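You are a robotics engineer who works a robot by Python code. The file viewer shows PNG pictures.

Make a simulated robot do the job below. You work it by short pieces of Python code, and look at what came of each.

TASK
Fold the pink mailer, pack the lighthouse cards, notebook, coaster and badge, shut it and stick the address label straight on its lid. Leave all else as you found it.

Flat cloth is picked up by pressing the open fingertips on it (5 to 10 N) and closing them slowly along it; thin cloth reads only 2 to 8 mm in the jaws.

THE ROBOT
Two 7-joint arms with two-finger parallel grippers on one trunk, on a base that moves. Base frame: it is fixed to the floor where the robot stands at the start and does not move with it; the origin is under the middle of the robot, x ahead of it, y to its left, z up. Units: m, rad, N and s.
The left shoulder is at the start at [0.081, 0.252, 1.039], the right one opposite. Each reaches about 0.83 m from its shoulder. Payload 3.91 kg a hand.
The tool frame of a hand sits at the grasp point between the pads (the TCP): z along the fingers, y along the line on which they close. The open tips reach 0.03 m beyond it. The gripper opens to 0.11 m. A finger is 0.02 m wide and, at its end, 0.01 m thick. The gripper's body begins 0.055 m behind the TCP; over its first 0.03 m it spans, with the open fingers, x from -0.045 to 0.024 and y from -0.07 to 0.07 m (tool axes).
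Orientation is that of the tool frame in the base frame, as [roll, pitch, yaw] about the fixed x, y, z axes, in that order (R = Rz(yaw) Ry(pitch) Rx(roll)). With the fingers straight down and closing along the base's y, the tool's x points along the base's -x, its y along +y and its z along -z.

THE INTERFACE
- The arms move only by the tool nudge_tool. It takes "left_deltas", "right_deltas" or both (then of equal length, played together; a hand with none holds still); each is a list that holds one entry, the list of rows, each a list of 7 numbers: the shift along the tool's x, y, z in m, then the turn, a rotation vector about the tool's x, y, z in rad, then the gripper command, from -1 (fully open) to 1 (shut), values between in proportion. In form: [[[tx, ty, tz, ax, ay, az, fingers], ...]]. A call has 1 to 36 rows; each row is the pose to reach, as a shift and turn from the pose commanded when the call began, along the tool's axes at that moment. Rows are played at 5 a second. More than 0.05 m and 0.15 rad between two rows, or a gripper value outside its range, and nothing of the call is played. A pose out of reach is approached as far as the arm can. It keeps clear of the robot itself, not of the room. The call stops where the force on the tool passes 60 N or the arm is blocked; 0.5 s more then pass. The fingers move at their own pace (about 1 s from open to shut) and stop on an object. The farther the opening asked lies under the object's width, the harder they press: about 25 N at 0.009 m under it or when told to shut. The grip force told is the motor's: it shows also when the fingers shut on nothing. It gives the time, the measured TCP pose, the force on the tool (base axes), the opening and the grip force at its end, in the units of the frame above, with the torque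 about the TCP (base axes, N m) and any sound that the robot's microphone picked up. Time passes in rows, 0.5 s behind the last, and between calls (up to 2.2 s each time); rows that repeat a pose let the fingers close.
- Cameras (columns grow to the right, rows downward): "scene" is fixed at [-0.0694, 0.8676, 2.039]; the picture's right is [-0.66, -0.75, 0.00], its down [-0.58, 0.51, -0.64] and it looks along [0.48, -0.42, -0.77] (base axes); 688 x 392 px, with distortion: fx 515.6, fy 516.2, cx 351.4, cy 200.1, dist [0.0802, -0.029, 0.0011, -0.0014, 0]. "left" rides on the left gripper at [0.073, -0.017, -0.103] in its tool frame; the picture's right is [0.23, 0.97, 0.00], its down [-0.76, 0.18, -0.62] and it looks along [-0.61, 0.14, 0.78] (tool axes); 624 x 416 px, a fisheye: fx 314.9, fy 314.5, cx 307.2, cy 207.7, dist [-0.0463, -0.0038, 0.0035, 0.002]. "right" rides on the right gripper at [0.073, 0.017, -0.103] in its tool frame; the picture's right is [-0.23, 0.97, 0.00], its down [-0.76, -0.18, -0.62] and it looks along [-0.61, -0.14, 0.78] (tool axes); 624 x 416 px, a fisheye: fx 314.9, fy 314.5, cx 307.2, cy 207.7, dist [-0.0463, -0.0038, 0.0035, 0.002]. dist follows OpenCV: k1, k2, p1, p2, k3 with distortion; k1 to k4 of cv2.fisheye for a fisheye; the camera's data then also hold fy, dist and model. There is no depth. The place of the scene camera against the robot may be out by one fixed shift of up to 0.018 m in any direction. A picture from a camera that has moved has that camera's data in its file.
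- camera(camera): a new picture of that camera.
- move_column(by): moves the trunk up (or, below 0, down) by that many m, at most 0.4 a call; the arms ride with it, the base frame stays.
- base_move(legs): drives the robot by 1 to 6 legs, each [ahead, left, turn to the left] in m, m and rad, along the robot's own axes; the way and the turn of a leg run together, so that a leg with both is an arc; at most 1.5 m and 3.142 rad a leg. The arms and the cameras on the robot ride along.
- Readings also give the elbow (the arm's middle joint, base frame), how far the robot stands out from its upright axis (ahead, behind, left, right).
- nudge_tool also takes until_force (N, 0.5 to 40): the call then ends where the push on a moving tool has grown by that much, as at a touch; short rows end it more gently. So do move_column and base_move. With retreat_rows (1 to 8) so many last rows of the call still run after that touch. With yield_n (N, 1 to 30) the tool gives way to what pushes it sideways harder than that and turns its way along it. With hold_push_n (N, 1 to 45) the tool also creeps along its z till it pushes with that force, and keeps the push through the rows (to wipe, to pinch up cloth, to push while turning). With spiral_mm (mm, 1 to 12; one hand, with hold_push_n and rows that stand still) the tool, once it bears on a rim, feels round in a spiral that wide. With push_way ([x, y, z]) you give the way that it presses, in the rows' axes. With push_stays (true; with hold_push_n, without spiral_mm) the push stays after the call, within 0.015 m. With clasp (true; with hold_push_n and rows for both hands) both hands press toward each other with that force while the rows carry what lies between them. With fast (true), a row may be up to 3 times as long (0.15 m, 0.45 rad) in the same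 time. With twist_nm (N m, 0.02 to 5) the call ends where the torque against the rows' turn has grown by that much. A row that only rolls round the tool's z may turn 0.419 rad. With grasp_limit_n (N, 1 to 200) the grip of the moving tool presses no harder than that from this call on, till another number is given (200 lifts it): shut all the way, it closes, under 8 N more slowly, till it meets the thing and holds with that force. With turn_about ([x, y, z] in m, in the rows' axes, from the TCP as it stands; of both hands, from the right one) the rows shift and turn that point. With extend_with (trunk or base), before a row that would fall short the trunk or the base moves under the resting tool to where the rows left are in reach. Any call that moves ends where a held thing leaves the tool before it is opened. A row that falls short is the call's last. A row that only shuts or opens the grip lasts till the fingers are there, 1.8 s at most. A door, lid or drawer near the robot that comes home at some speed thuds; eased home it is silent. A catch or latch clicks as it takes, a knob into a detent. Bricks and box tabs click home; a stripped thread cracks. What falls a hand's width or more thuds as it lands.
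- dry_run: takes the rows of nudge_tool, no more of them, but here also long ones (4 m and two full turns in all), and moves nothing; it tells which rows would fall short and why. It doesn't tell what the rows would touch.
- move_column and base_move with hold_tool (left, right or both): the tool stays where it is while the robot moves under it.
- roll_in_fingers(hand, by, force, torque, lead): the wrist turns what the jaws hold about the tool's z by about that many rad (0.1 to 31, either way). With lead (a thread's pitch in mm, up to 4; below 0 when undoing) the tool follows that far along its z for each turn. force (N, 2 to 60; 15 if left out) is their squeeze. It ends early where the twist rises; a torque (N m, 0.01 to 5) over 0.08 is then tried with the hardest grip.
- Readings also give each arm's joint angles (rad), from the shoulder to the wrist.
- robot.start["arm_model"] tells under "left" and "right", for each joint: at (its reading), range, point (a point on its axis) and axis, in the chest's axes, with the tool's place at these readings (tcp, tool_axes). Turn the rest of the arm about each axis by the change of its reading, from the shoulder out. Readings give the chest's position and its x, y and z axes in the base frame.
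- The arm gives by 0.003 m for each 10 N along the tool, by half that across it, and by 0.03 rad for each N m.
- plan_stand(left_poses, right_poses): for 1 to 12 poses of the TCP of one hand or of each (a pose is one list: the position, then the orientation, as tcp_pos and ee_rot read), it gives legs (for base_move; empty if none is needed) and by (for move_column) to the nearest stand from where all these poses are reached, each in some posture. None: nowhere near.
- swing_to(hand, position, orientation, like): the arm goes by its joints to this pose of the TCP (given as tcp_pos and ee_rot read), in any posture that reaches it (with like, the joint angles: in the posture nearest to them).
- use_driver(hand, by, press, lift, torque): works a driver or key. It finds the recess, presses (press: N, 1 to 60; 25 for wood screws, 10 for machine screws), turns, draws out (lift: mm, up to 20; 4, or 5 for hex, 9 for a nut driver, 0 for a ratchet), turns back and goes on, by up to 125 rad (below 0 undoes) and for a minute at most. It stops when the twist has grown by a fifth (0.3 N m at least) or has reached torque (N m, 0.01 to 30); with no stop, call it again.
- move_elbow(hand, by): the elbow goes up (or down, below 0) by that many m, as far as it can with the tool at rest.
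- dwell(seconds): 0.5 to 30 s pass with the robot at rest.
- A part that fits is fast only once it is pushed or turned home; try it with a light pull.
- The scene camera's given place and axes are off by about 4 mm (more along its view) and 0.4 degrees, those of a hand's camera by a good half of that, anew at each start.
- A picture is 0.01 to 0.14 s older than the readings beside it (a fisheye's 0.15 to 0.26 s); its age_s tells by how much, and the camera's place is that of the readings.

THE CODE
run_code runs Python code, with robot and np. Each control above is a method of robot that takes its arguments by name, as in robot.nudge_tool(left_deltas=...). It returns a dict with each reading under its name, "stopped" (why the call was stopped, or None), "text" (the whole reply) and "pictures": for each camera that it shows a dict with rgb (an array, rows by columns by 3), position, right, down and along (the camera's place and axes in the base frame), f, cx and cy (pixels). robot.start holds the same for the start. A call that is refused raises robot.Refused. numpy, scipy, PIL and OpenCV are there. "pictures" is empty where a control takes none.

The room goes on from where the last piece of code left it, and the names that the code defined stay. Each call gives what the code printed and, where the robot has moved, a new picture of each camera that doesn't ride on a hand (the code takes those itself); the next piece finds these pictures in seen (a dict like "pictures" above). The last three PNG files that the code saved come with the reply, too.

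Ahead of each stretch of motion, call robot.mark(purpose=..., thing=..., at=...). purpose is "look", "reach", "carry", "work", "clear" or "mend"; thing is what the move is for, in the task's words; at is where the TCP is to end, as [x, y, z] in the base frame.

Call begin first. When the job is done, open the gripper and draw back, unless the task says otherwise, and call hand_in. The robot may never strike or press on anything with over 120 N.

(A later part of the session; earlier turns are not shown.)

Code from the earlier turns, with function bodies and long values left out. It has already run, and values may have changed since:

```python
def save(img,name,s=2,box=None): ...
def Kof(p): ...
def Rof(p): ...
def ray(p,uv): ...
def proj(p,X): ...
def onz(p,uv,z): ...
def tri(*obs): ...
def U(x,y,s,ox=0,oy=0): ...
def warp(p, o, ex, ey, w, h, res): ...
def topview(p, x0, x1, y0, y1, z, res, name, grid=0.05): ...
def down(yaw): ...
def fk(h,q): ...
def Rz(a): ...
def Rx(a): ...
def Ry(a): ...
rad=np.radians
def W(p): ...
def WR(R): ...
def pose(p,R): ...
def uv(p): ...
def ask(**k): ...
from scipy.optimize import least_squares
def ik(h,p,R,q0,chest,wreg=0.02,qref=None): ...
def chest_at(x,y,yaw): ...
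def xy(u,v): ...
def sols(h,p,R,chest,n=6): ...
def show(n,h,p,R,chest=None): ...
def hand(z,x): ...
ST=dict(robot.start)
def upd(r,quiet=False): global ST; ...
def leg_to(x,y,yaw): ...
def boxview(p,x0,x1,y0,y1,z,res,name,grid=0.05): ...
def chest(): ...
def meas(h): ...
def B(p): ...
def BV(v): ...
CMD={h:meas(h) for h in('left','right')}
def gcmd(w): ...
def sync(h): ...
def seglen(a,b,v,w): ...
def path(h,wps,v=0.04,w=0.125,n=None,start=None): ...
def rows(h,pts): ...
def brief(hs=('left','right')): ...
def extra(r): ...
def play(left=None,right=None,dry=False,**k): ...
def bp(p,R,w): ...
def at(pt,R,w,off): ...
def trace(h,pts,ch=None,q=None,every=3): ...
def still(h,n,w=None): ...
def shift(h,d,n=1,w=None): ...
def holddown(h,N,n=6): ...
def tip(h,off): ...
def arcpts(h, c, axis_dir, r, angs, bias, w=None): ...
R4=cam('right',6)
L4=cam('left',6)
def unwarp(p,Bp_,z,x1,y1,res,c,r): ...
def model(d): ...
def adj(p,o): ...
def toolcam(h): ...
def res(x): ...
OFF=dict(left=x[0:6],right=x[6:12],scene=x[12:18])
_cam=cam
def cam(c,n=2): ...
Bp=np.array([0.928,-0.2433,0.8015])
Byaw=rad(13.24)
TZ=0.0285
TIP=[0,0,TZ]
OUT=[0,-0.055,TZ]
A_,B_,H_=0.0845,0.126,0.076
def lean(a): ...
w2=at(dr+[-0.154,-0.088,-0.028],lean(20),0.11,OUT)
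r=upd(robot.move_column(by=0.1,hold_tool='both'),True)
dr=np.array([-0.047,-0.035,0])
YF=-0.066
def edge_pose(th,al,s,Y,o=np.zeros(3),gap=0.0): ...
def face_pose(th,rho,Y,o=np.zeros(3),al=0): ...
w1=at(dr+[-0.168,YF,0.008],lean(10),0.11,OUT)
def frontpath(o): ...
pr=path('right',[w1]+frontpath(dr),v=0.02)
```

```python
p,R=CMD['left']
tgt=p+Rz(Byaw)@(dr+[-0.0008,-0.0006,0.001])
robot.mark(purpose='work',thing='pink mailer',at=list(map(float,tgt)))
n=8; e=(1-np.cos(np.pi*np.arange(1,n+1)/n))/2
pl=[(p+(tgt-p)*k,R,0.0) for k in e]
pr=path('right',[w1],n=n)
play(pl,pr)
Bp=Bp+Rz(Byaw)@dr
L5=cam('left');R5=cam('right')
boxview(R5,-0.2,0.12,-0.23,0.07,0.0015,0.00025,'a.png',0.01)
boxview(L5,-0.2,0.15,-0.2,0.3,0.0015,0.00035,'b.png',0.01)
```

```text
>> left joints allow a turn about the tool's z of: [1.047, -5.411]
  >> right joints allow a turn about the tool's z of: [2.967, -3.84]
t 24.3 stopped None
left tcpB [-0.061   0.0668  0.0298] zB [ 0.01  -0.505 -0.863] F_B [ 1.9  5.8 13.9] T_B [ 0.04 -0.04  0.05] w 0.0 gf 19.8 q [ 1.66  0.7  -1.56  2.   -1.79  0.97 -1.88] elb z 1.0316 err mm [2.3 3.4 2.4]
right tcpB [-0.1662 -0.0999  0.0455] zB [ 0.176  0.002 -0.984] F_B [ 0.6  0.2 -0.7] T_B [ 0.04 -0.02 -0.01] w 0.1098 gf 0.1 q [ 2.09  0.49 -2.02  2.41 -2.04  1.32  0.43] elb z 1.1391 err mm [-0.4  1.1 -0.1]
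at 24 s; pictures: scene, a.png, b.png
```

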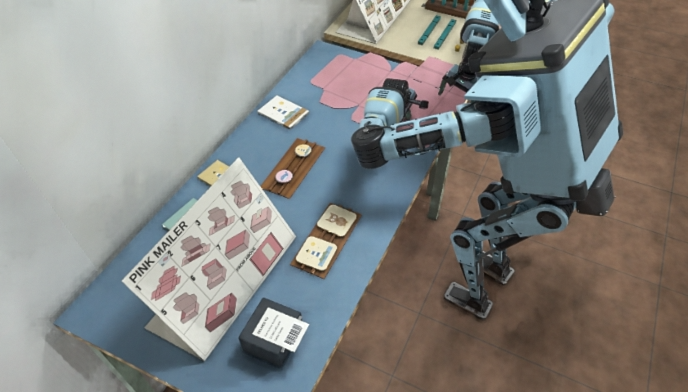

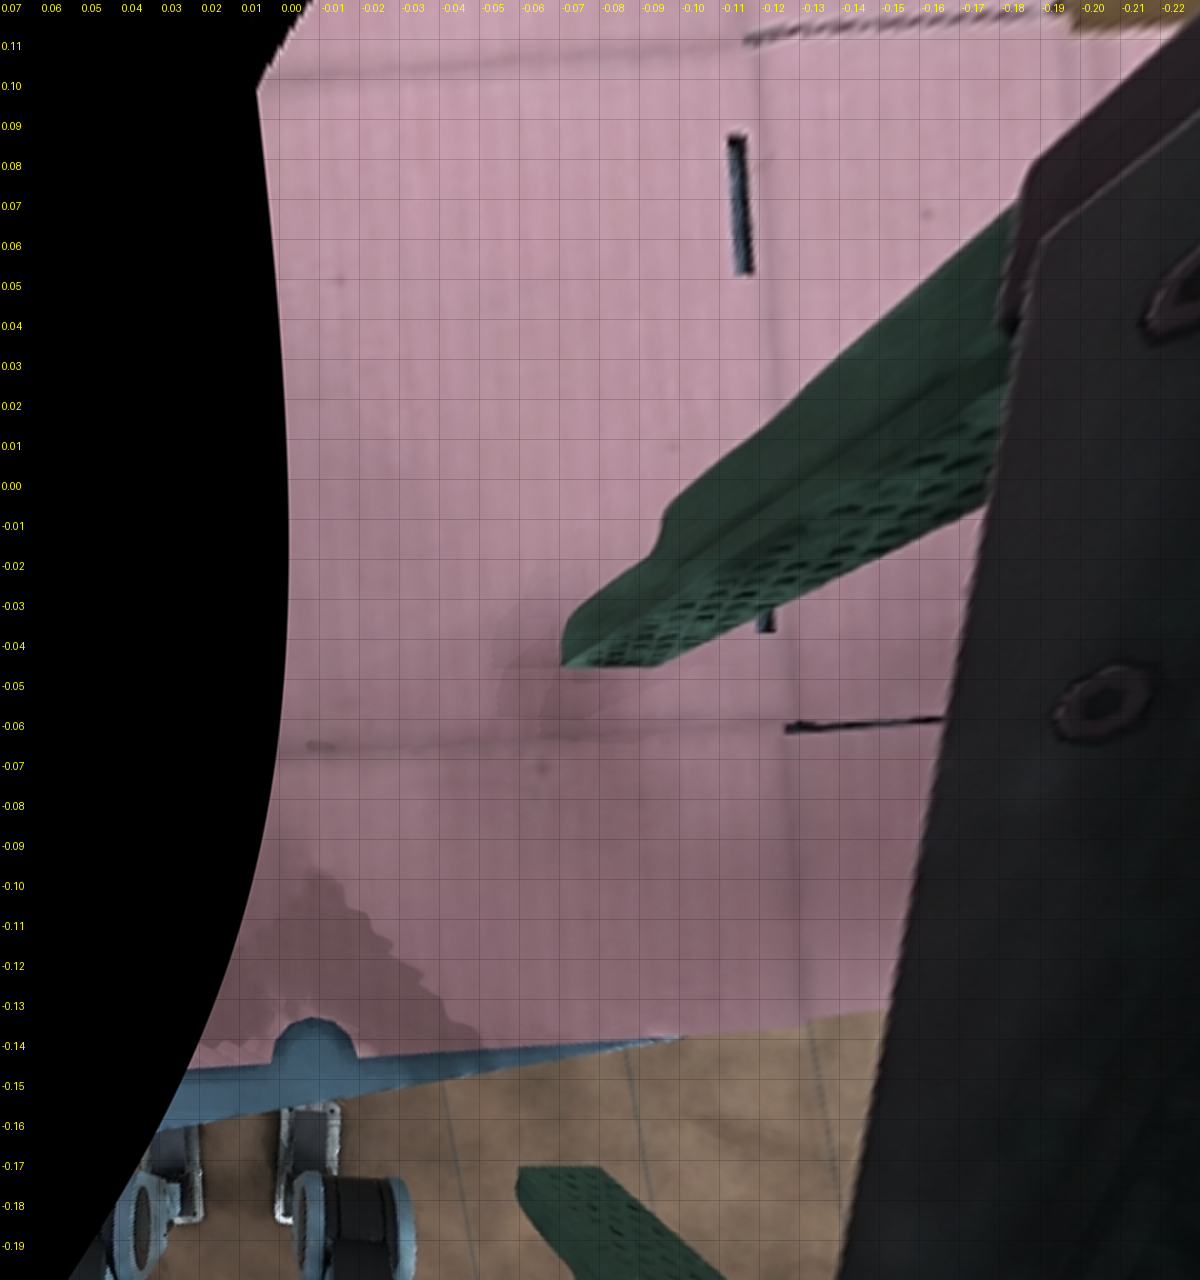

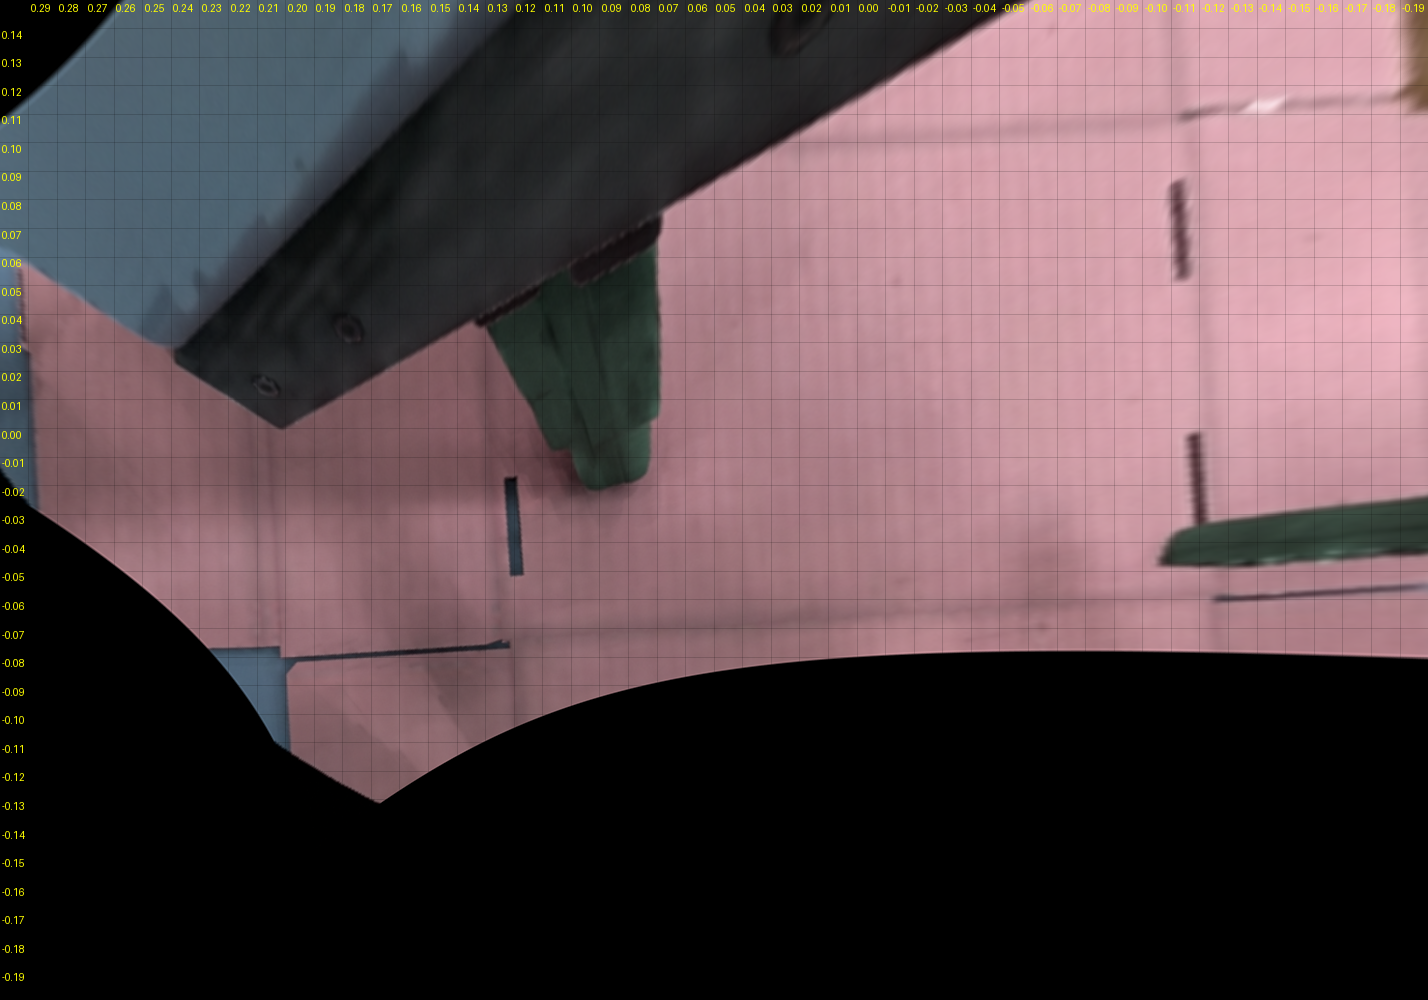

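```python
INN=[0,0.055,TZ]
a1=at([-0.047,-0.066,0.006],lean(4),0.11,INN); a2=at([-0.047,-0.066,-0.0005],lean(4),0.11,INN)
robot.mark(purpose='mend',thing='pink mailer',at=list(map(float,a2[0])))
play(right=path('right',[a1,a2],v=0.012,w=0.06))
print(tip('right',INN))
```

```text
>> right joints allow a turn about the tool's z of: [3.142, -3.491]
t 25.2 stopped None
right tcpB [-0.1036 -0.064   0.0265] zB [ 0.085  0.004 -0.996] F_B [-0.8 -1.5  9. ] T_B [-0.08 -0.5  -0.09] w 0.1098 gf 0.1 q [ 2.07  0.5  -2.04  2.29 -1.95  1.24  0.3 ] elb z 1.1327 err mm [0.3 2.  2.4]
[-0.0464 -0.0641  0.0028]
at 25 s; pictures: scene
```

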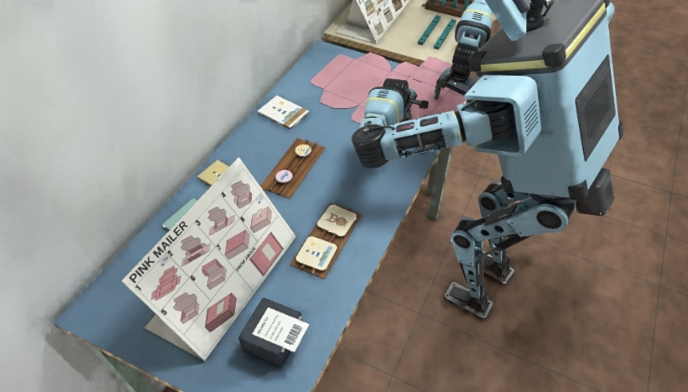

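```python
robot.mark(purpose='work',thing='pink mailer',at=list(map(float,W([-0.13,-0.064,0.027]))))
play(shift('left',[-0.013,0.002,0],5),shift('right',[-0.026,0.002,0],5))
L5=cam('left');R5=cam('right')
boxview(R5,-0.2,0.12,-0.23,0.07,0.0015,0.00025,'a.png',0.01)
boxview(L5,-0.2,0.15,-0.2,0.3,0.0015,0.00035,'b.png',0.01)
```

```text
>> left joints allow a turn about the tool's z of: [1.222, -5.411]
  >> right joints allow a turn about the tool's z of: [2.967, -3.665]
t 26.5 stopped None
left tcpB [-0.0248  0.1021  0.0311] zB [ 0.011 -0.508 -0.861] F_B [ 3.5  1.6 12.8] T_B [-0.09 -0.1   0.  ] w 0.0 gf 20.2 q [ 1.65  0.72 -1.56  2.04 -1.82  0.96 -1.85] elb z 1.0366 err mm [4.5 1.8 3.7]
right tcpB [-0.1269 -0.0654  0.0262] zB [ 0.09   0.001 -0.996] F_B [ 2.6 -2.4  6.1] T_B [-0.04 -0.42 -0.13] w 0.1099 gf 0.1 q [ 2.05  0.48 -2.04  2.36 -2.    1.27  0.39] elb z 1.1258 err mm [ 2.9 -1.4  2.1]
at 26 s; pictures: scene, a.png, b.png
```

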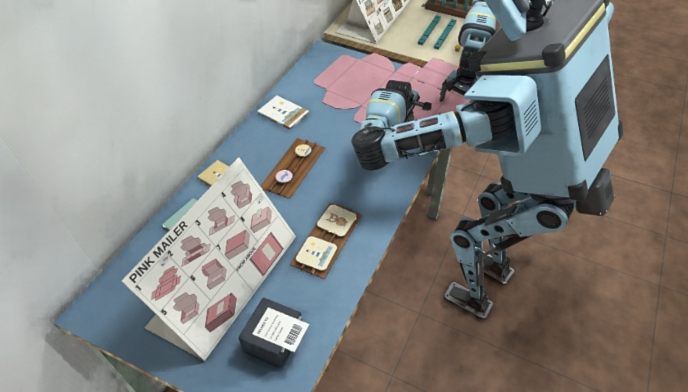

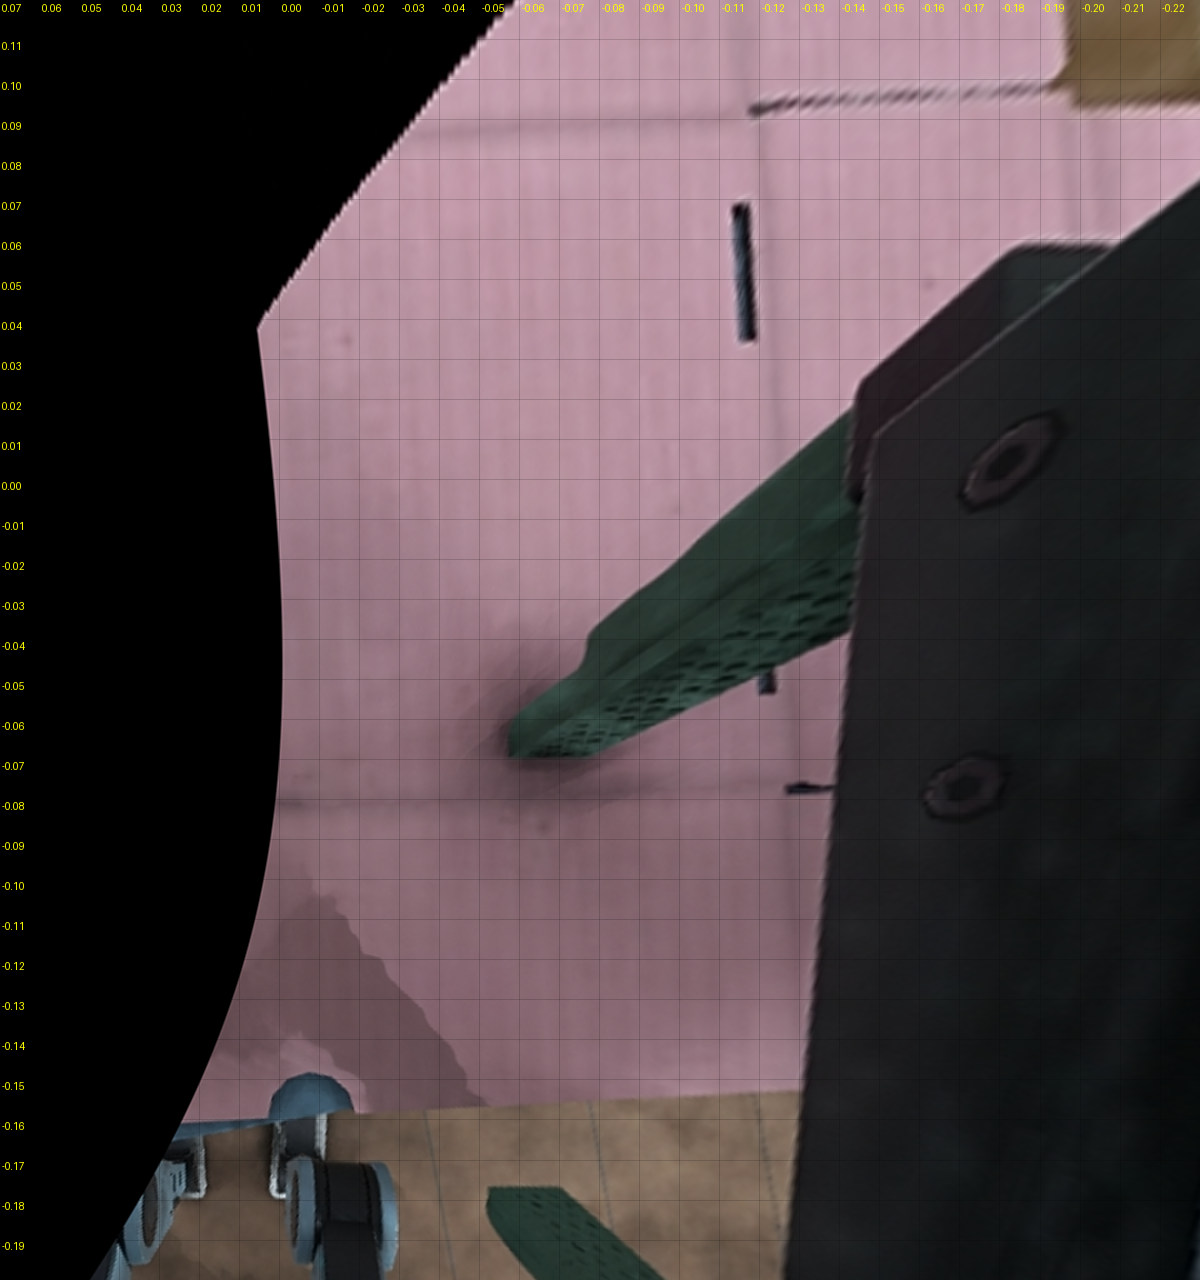

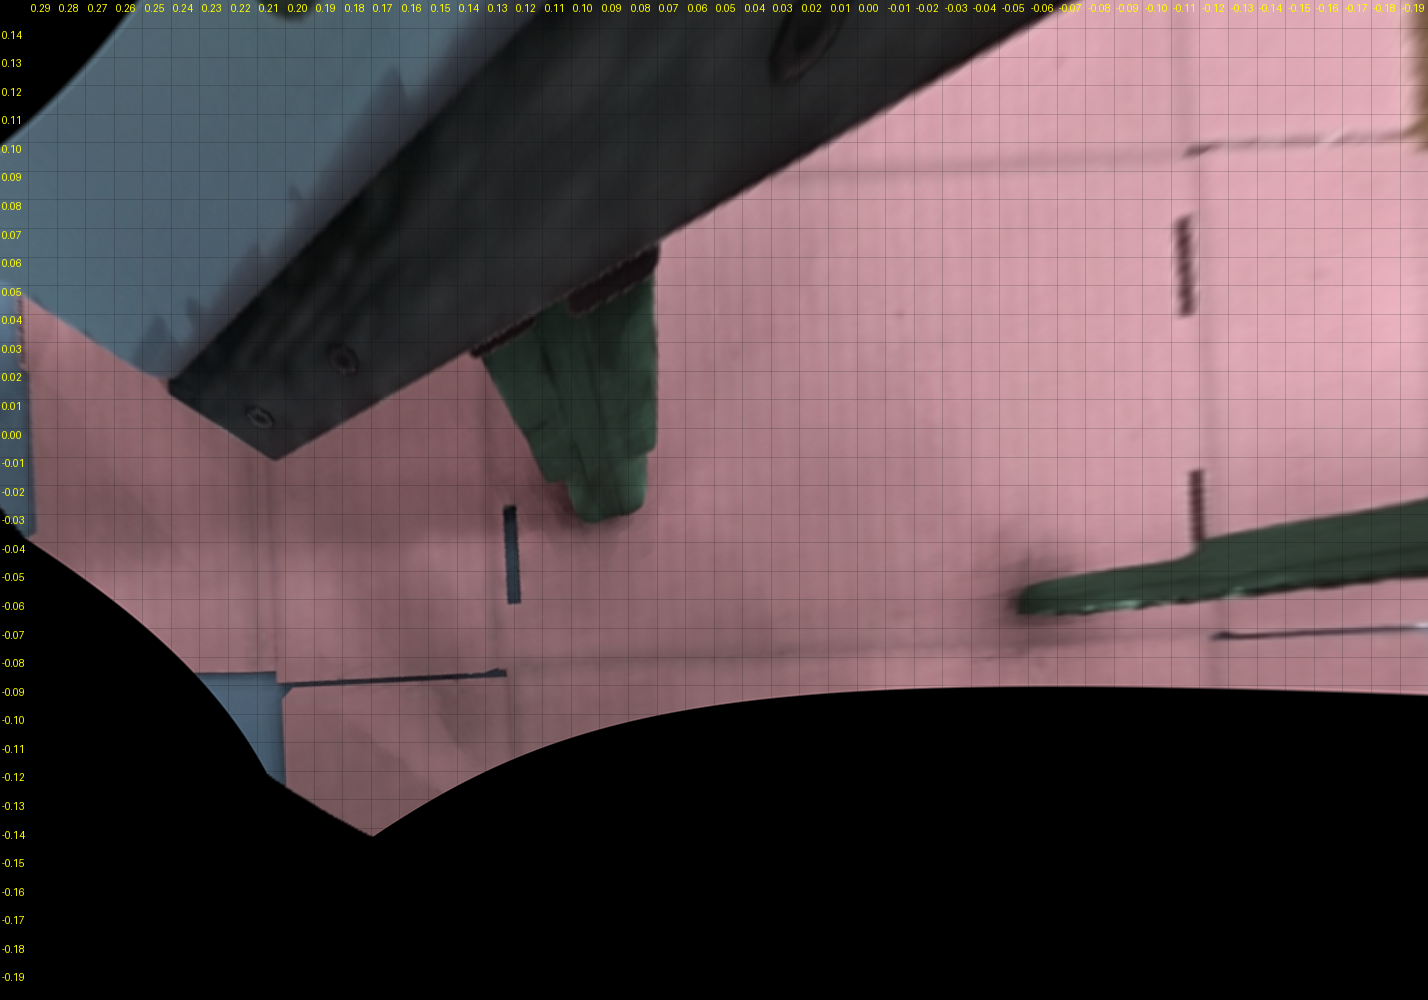

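```python
def reframe(dx,dy,dyaw):
    global Bp,Byaw
    Bp=Bp+Rz(Byaw)@np.array([dx,dy,0]);Byaw+=rad(dyaw)
reframe(0.0043,0.002,2.6)
SIDE=14
def lean(a): return hand([np.sin(rad(a)),0,-np.cos(rad(a))],[0,1,0])@Ry(rad(-SIDE))
print(lean(0))
YF=-0.106
print('table edge u of wall edge',uv(W([-A_-H_,YF,0])),uv(W([-A_-H_,YF+0.012,0])))
sync('right')
p,R=CMD['right']
up=(p+np.array([0,0,0.008]),R,0.11)
wp=[up,edge_pose(0,12,0.009,YF,gap=0.007),edge_pose(0,19,0.022,YF,gap=0.002),edge_pose(10,19,0.024,YF),edge_pose(28,12,0.025,YF),edge_pose(45,6,0.025,YF)]
for w_ in wp: print(B(w_[0]),B(w_[0]+w_[1]@OUT),B(w_[0]+w_[1]@INN),uv(w_[0]+w_[1]@OUT))
pr=path('right',wp,v=0.012,w=0.08);trace('right',pr,every=2);play(right=pr,dry=True)
```

```text
[[ 0.      1.      0.    ]
 [ 0.9703  0.     -0.2419]
 [-0.2419  0.     -0.9703]]
table edge u of wall edge [-0.0184 -0.6989] [-0.0169 -0.687 ]
[-0.1344 -0.061   0.0324] [-0.1866 -0.0585 -0.0009] [-0.0772 -0.0638  0.009 ] [-0.0382 -0.6484]
[-0.1176 -0.1013  0.0299] [-0.1657 -0.1082 -0.0085] [-0.0581 -0.1082  0.0143] [-0.0238 -0.7004]
[-0.1125 -0.1044  0.0239] [-0.1556 -0.1113 -0.0202] [-0.0515 -0.1113  0.0156] [-0.0142 -0.7048]
[-0.1088 -0.1049  0.0352] [-0.1518 -0.1118 -0.0088] [-0.0478 -0.1118  0.027 ] [-0.0105 -0.7058]
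[-0.0985 -0.1052  0.0504] [-0.1466 -0.112   0.012 ] [-0.039  -0.112   0.0348] [-0.0054 -0.7067]
[-0.0839 -0.1052  0.0629] [-0.1357 -0.112   0.0296] [-0.0263 -0.112   0.0411] [ 0.0054 -0.7081]
   0 [ 2.07  0.48 -2.04  2.37 -1.98  1.3   0.39] err 0.0001 elbowB [-0.09 -0.34  0.33]
   2 [ 2.1   0.45 -2.09  2.37 -2.    1.4   0.41] err 0.0000 elbowB [-0.09 -0.33  0.34]
   4 [ 2.11  0.42 -2.15  2.37 -2.08  1.48  0.46] err 0.0000 elbowB [-0.08 -0.32  0.34]
   6 [ 2.13  0.42 -2.15  2.39 -2.11  1.51  0.49] err 0.0000 elbowB [-0.08 -0.32  0.35]
   8 [ 2.19  0.47 -2.08  2.31 -1.88  1.43  0.28] err 0.0000 elbowB [-0.09 -0.34  0.37]
   9 [ 2.21  0.48 -2.06  2.25 -1.78  1.42  0.17] err 0.0000 elbowB [-0.09 -0.34  0.37]
10 rows: every row is in reach
at 26 s; pictures: scene
```

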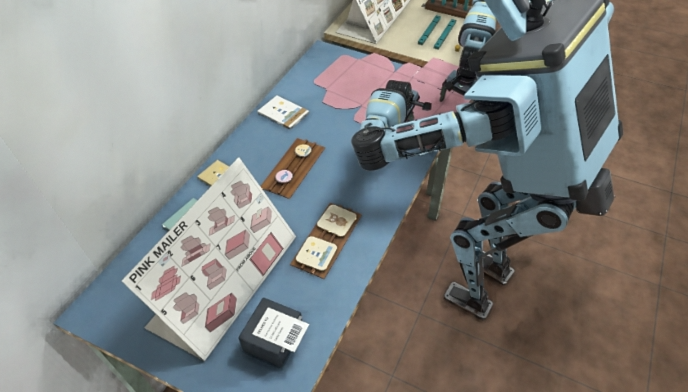

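```python
robot.mark(purpose='work',thing='pink mailer',at=list(map(float,pr[-1][0])))
play(right=pr);brief(['left'])
L6=cam('left');R6=cam('right')
save(L6['rgb'],'left.png');save(R6['rgb'],'right.png')
```

```text
>> right joints allow a turn about the tool's z of: [2.967, -3.142]
t 29.5 stopped None
right tcpB [-0.085  -0.1026  0.0619] zB [ 0.081 -0.239 -0.968] F_B [-1.1 -1.2  0. ] T_B [-0.02  0.04  0.  ] w 0.1099 gf 0.1 q [ 2.2   0.48 -2.06  2.24 -1.77  1.41  0.16] elb z 1.1739 err mm [-1.1  2.6 -1. ]
left tcpB [-0.0271  0.1025  0.0307] zB [-0.014 -0.505 -0.863] F_B [ 2.1  2.6 12.3] T_B [-0.04 -0.13  0.04] w 0.0 gf 19.3 q [ 1.64  0.72 -1.57  2.04 -1.82  0.96 -1.85] elb z 1.0344 err mm [2.  2.7 3.3]
at 30 s; pictures: scene, left.png, right.png
```

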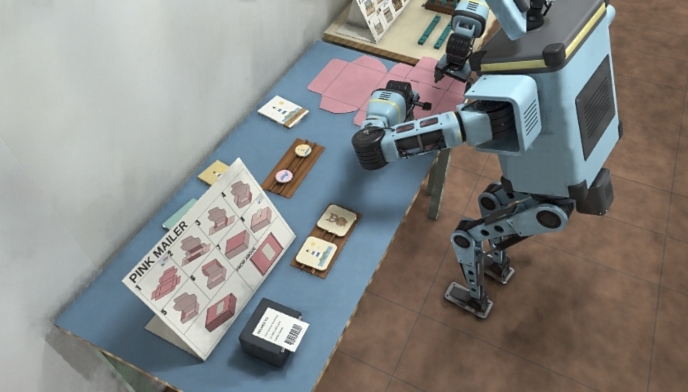

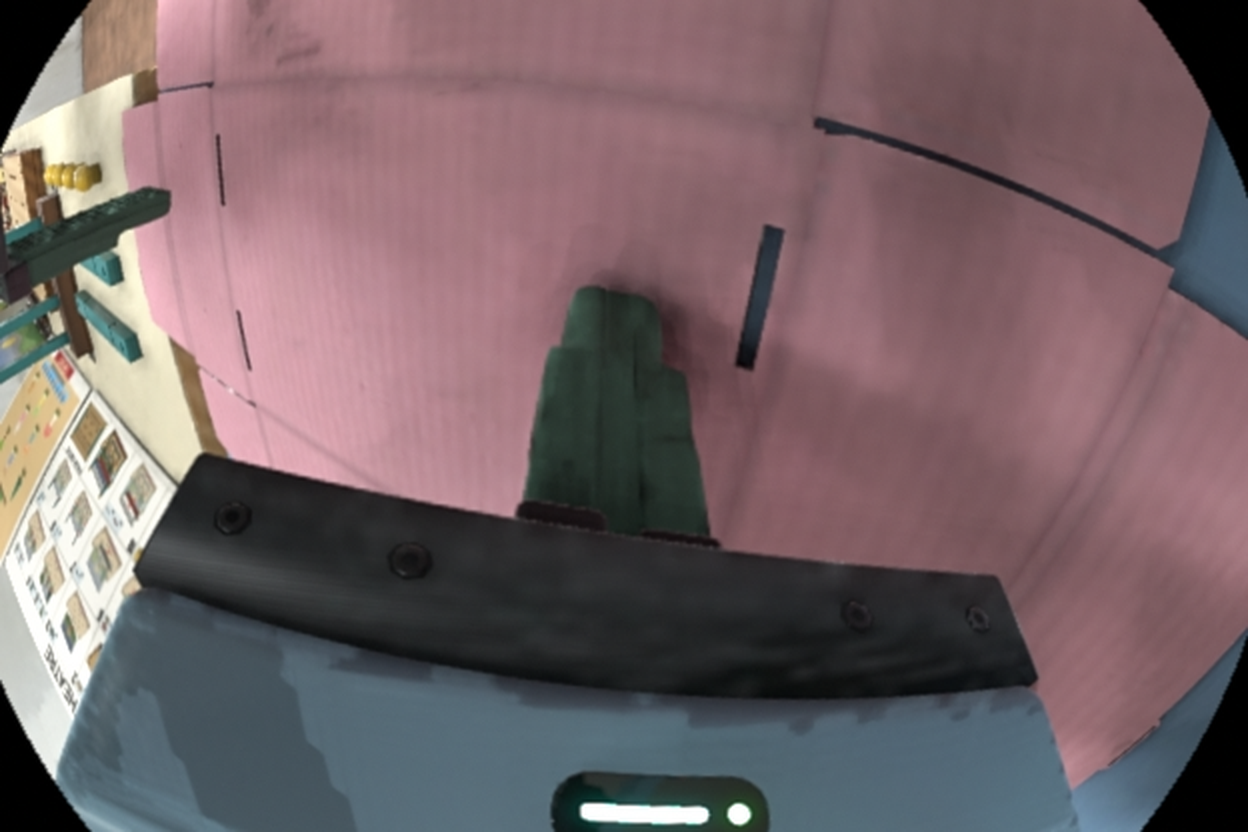

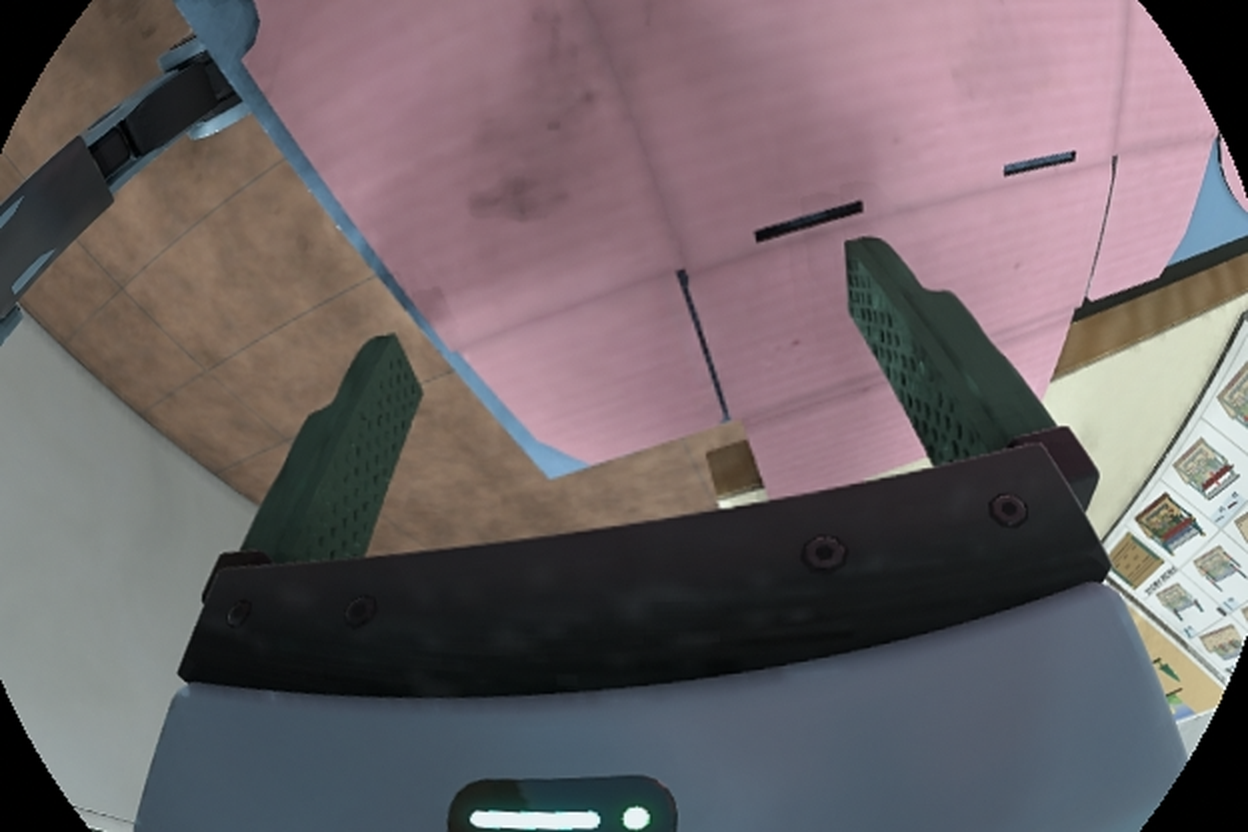

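```python
SL=dict(FL=(-0.0443,0.12),BL=(0.0443,0.12),FR=(-0.0443,-0.12),BR=(0.0443,-0.12))
def fitpose(obs,apply=True):
    P=np.array([m for p,px,m in obs]);Q=np.array([B(onz(p,px,Bp[2]+0.0015)[0])[:2] for p,px,m in obs])
    f=least_squares(lambda x:((P@Rz(x[2])[:2,:2].T+x[:2])-Q).ravel(),[0,0,0]); print('pose',f.x[:2],np.degrees(f.x[2]),'res mm',(f.fun*1000).round(1))
    if apply: reframe(f.x[0],f.x[1],np.degrees(f.x[2]))
    print('Bp',Bp,np.degrees(Byaw),'uv',uv(Bp))
fitpose([(L6,U(760,297,2),SL['FL']),(L6,U(220,169,2),SL['FR']),(R6,U(809,221,2),SL['FR']),(R6,U(1040,164,2),SL['BR'])])
boxview(R6,-0.2,0.2,-0.35,0.05,0.0015,0.0003,'a.png',0.01)
boxview(cam('scene',4),-0.2,0.45,-0.4,0.4,0.0015,0.0006,'b.png',0.05)
for px in [(553,478),(200,30)]:
    X=onz(R6,U(*px,2),0.8015)[0];print(uv(X),B(X))
brief()
```

```text
pose [0.0095 0.004 ] 5.497680882098312 res mm [ 0.3 -1.2 -1.6 -0.4  0.5  1.   0.7  0.7]
Bp [ 0.902  -0.2787  0.8015] 21.33768088209831 uv [ 0.1643 -0.6115]
[-0.0026 -0.8149] [-0.1602 -0.2087  0.    ]
[-0.0032 -0.6056] [-0.1676  0.0005  0.    ]
left tcpB [-0.027   0.1015  0.0307] zB [-0.062 -0.501 -0.863] F_B [ 2.3  2.4 12.3] T_B [-0.05 -0.12  0.04] w 0.0 gf 19.3 q [ 1.64  0.72 -1.57  2.04 -1.82  0.96 -1.85] elb z 1.0344 err mm [2.3 2.5 3.3]
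right tcpB [-0.1043 -0.0971  0.0619] zB [ 0.057 -0.246 -0.968] F_B [-1.2 -1.   0. ] T_B [-0.02  0.04  0.  ] w 0.1099 gf 0.1 q [ 2.2   0.48 -2.06  2.24 -1.77  1.41  0.16] elb z 1.1739 err mm [-0.9  2.7 -1. ]
at 30 s; pictures: a.png, b.png
```

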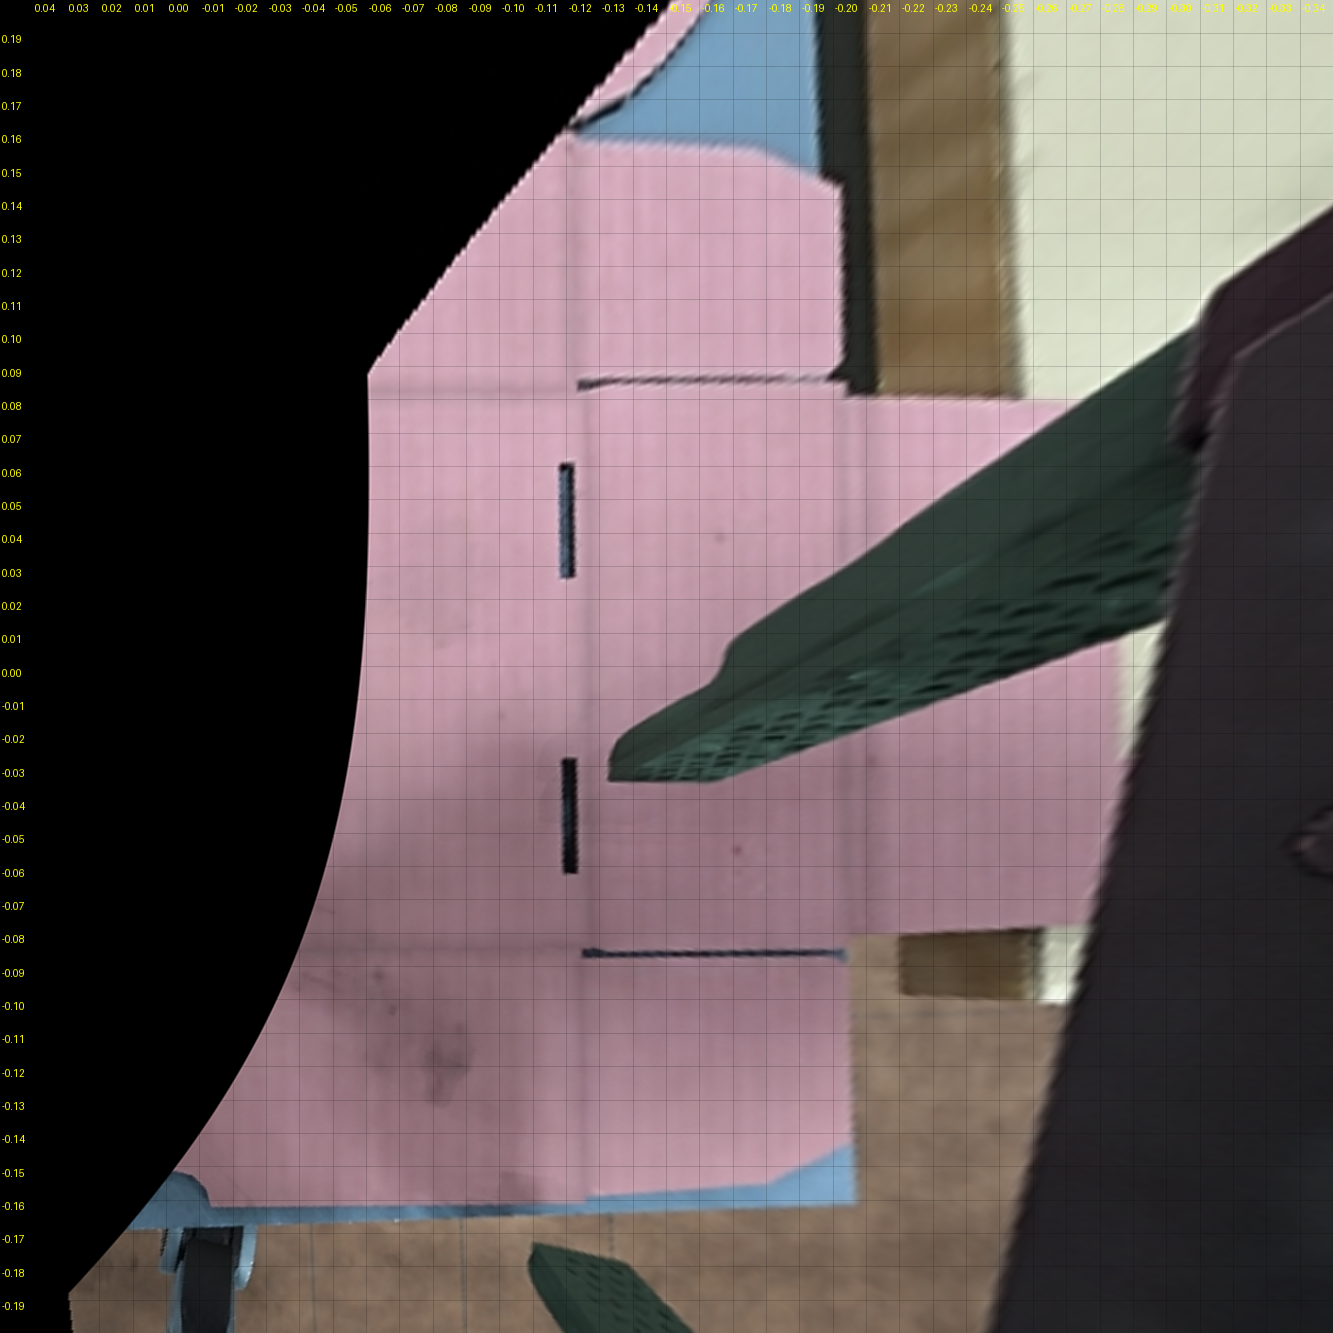

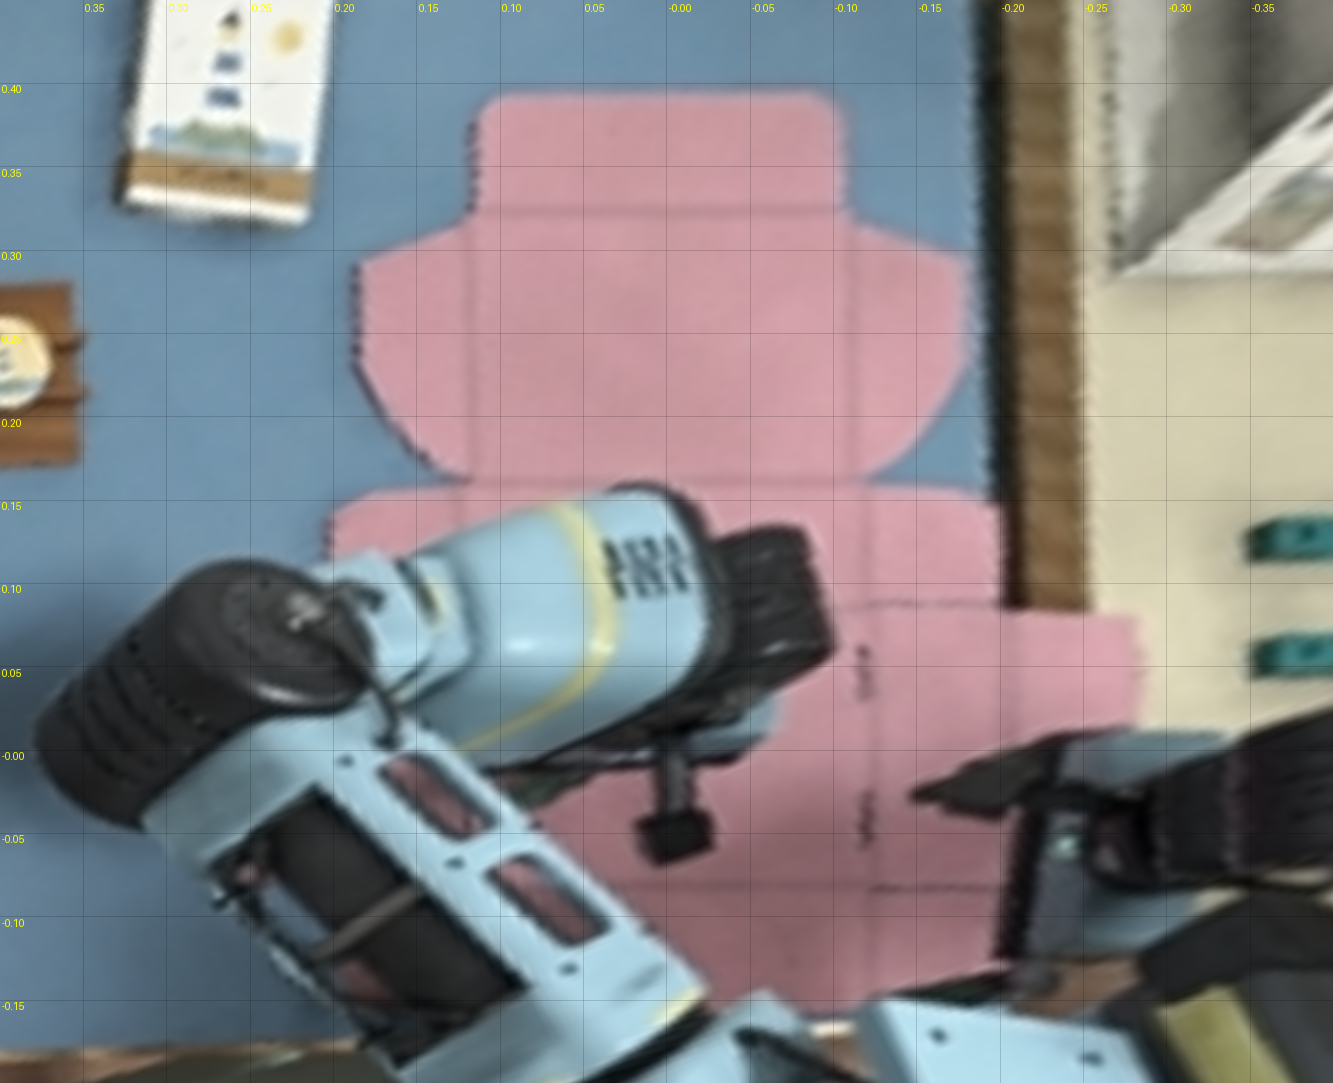

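```python
robot.mark(purpose='mend',thing='pink mailer',at=list(map(float,W([0.005,0.035,0.03]))))
r=upd(robot.base_move(legs=[[-0.085,-0.02,0.0]],hold_tool='both'),True);extra(r);sync('left');sync('right');brief();print(ST['robot x, y, heading'],B(chest()[0]))
def leanL(a,yaw=0): return Rz(rad(yaw))@hand([0,-np.sin(rad(a)),-np.cos(rad(a))],[-1,0,0])
def leanR(a,yaw=0): return Rz(rad(yaw))@hand([0,np.sin(rad(a)),-np.cos(rad(a))],[-1,0,0])
def lean(a): return hand([np.sin(rad(a)),0,-np.cos(rad(a))],[0,1,0])
pl=path('left',[at([-0.02,0.075,0.02],leanL(32,-5),0,TIP),at([0.003,0.025,0.018],leanL(35),0,TIP),at([0.005,0.02,0.007],leanL(35),0,TIP)],v=0.02)
dr=np.array([-0.036,-0.036,0]);YF=-0.085
w1=at(dr+[-0.172,YF,0.012],lean(22),0.11,OUT)
pr=path('right',[w1],n=len(pl))
trace('left',pl);trace('right',pr);play(pl,pr,dry=True)
```

```text
left tcpB [-0.0275  0.1012  0.0308] zB [-0.065 -0.502 -0.862] F_B [ 0.3  0.5 10.6] T_B [-0.03  0.   -0.04] w 0.0 gf 19.5 q [ 1.67  0.66 -1.5   1.73 -1.6   1.   -2.16] elb z 1.0404 err mm [0.1 0.8 2.8]
right tcpB [-0.102  -0.0967  0.0623] zB [ 0.058 -0.246 -0.968] F_B [0.4 0.4 0.1] T_B [ 0.01 -0.01  0.04] w 0.1099 gf 0.0 q [ 2.17  0.41 -2.01  1.92 -1.7   1.4  -0.09] elb z 1.1667 err mm [0. 0. 0.]
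[0.3721, -0.3872, 0.233] [-0.4858  0.0837  0.3457]
   0 [ 1.68  0.65 -1.49  1.72 -1.6   0.99 -2.11] err 0.0000 elbowB [-0.14  0.47  0.24]
   3 [ 1.67  0.52 -1.47  1.6  -1.63  0.93 -2.03] err 0.0000 elbowB [-0.13  0.43  0.23]
   4 [ 1.66  0.49 -1.48  1.56 -1.64  0.91 -2.04] err 0.0000 elbowB [-0.13  0.42  0.23]
   0 [ 2.18  0.47 -2.02  2.03 -1.79  1.35 -0.04] err 0.0000 elbowB [-0.22 -0.34  0.37]
   3 [ 2.17  0.65 -2.08  2.32 -2.13  1.25  0.11] err 0.0000 elbowB [-0.25 -0.39  0.36]
   4 [ 2.16  0.72 -2.11  2.4  -2.26  1.23  0.14] err 0.0000 elbowB [-0.27 -0.4   0.35]
5 rows: every row is in reach
at 32 s; pictures: scene
```

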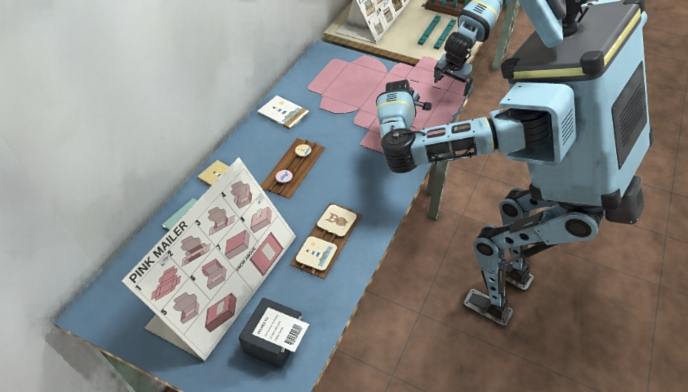

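```python
def frontpath(o): return [edge_pose(0,24,0.012,YF,o,0.006),edge_pose(0,29,0.032,YF,o,0.002),edge_pose(12,27,0.032,YF,o),edge_pose(30,18,0.03,YF,o),edge_pose(50,8,0.027,YF,o),edge_pose(70,1,0.025,YF,o),face_pose(90,0.052,YF,o),face_pose(105,0.052,YF,o)]
w1=at(dr+[-0.172,YF,0.012],lean(18),0.11,OUT)
pr=path('right',[w1]+frontpath(dr),v=0.02);trace('right',pr,every=2);play(right=pr,dry=True)
```

```text
0 [ 2.18  0.52 -2.03  2.11 -1.82  1.34 -0.01] err 0.0000 elbowB [-0.23 -0.35  0.37]
   2 [ 2.17  0.69 -2.08  2.33 -2.1   1.23  0.07] err 0.0000 elbowB [-0.26 -0.4   0.36]
   4 [ 2.06  0.7  -2.15  2.35 -2.49  1.22  0.21] err 0.0000 elbowB [-0.26 -0.4   0.33]
   6 [ 2.16  0.69 -2.11  2.28 -2.18  1.15  0.05] err 0.0000 elbowB [-0.26 -0.4   0.36]
   8 [ 2.24  0.62 -2.06  2.06 -1.72  1.13 -0.27] err 0.0001 elbowB [-0.25 -0.38  0.38]
   10 [ 2.23  0.55 -2.02  1.83 -1.5   1.19 -0.49] err 0.0000 elbowB [-0.23 -0.36  0.38]
   11 [ 2.22  0.52 -2.01  1.74 -1.47  1.2  -0.54] err 0.0000 elbowB [-0.23 -0.35  0.38]
12 rows: every row is in reach
at 32 s; pictures: scene
```

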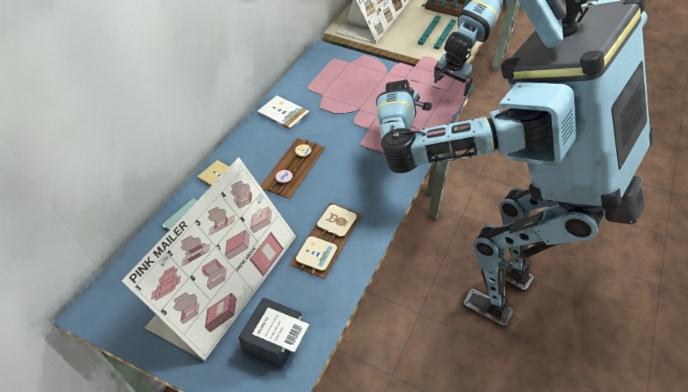

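```python
zc=0.0067-0.0048
p1=path('left',[at([-0.02,0.075,0.02],leanL(32,-5),0,TIP),at([0.003,0.025,0.018],leanL(35),0,TIP),at([0.005,0.02,zc],leanL(35),0,TIP)],v=0.02)
n=7; e=(1-np.cos(np.pi*np.arange(1,n+1)/n))/2
p2=[(p1[-1][0]+Rz(Byaw)@((dr+[-0.005,-0.005,0])*k),p1[-1][1],0.0) for k in e]
pl=p1+p2
pr=path('right',[w1],n=len(pl))
robot.mark(purpose='mend',thing='pink mailer',at=list(map(float,pl[-1][0])))
play(pl,pr)
reframe(dr[0],dr[1],0)
L7=cam('left');R7=cam('right')
boxview(R7,-0.2,0.12,-0.23,0.07,0.0015,0.00025,'a.png',0.01)
boxview(L7,-0.2,0.15,-0.3,0.2,0.0015,0.00035,'b.png',0.01)
```

```text
>> left joints allow a turn about the tool's z of: [1.047, -5.411]
  >> right joints allow a turn about the tool's z of: [3.665, -3.316]
t 34.7 stopped None
left tcpB [-0.0341 -0.0031  0.0298] zB [ 0.007 -0.576 -0.818] F_B [1.8 2.1 5.8] T_B [-0.   -0.01  0.06] w 0.0 gf 19.4 q [ 1.64  0.43 -1.5   1.65 -1.79  0.9  -1.84] elb z 1.0213 err mm [1.9 1.6 4.6]
right tcpB [-0.1654 -0.1205  0.0552] zB [ 0.309 -0.001 -0.951] F_B [ 0.3 -0.1 -0.3] T_B [ 0.   -0.02 -0.01] w 0.1099 gf 0.0 q [ 2.14  0.73 -2.07  2.36 -2.16  1.22  0.07] elb z 1.1535 err mm [-0.9  0.5 -0.9]
at 35 s; pictures: scene, a.png, b.png
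```

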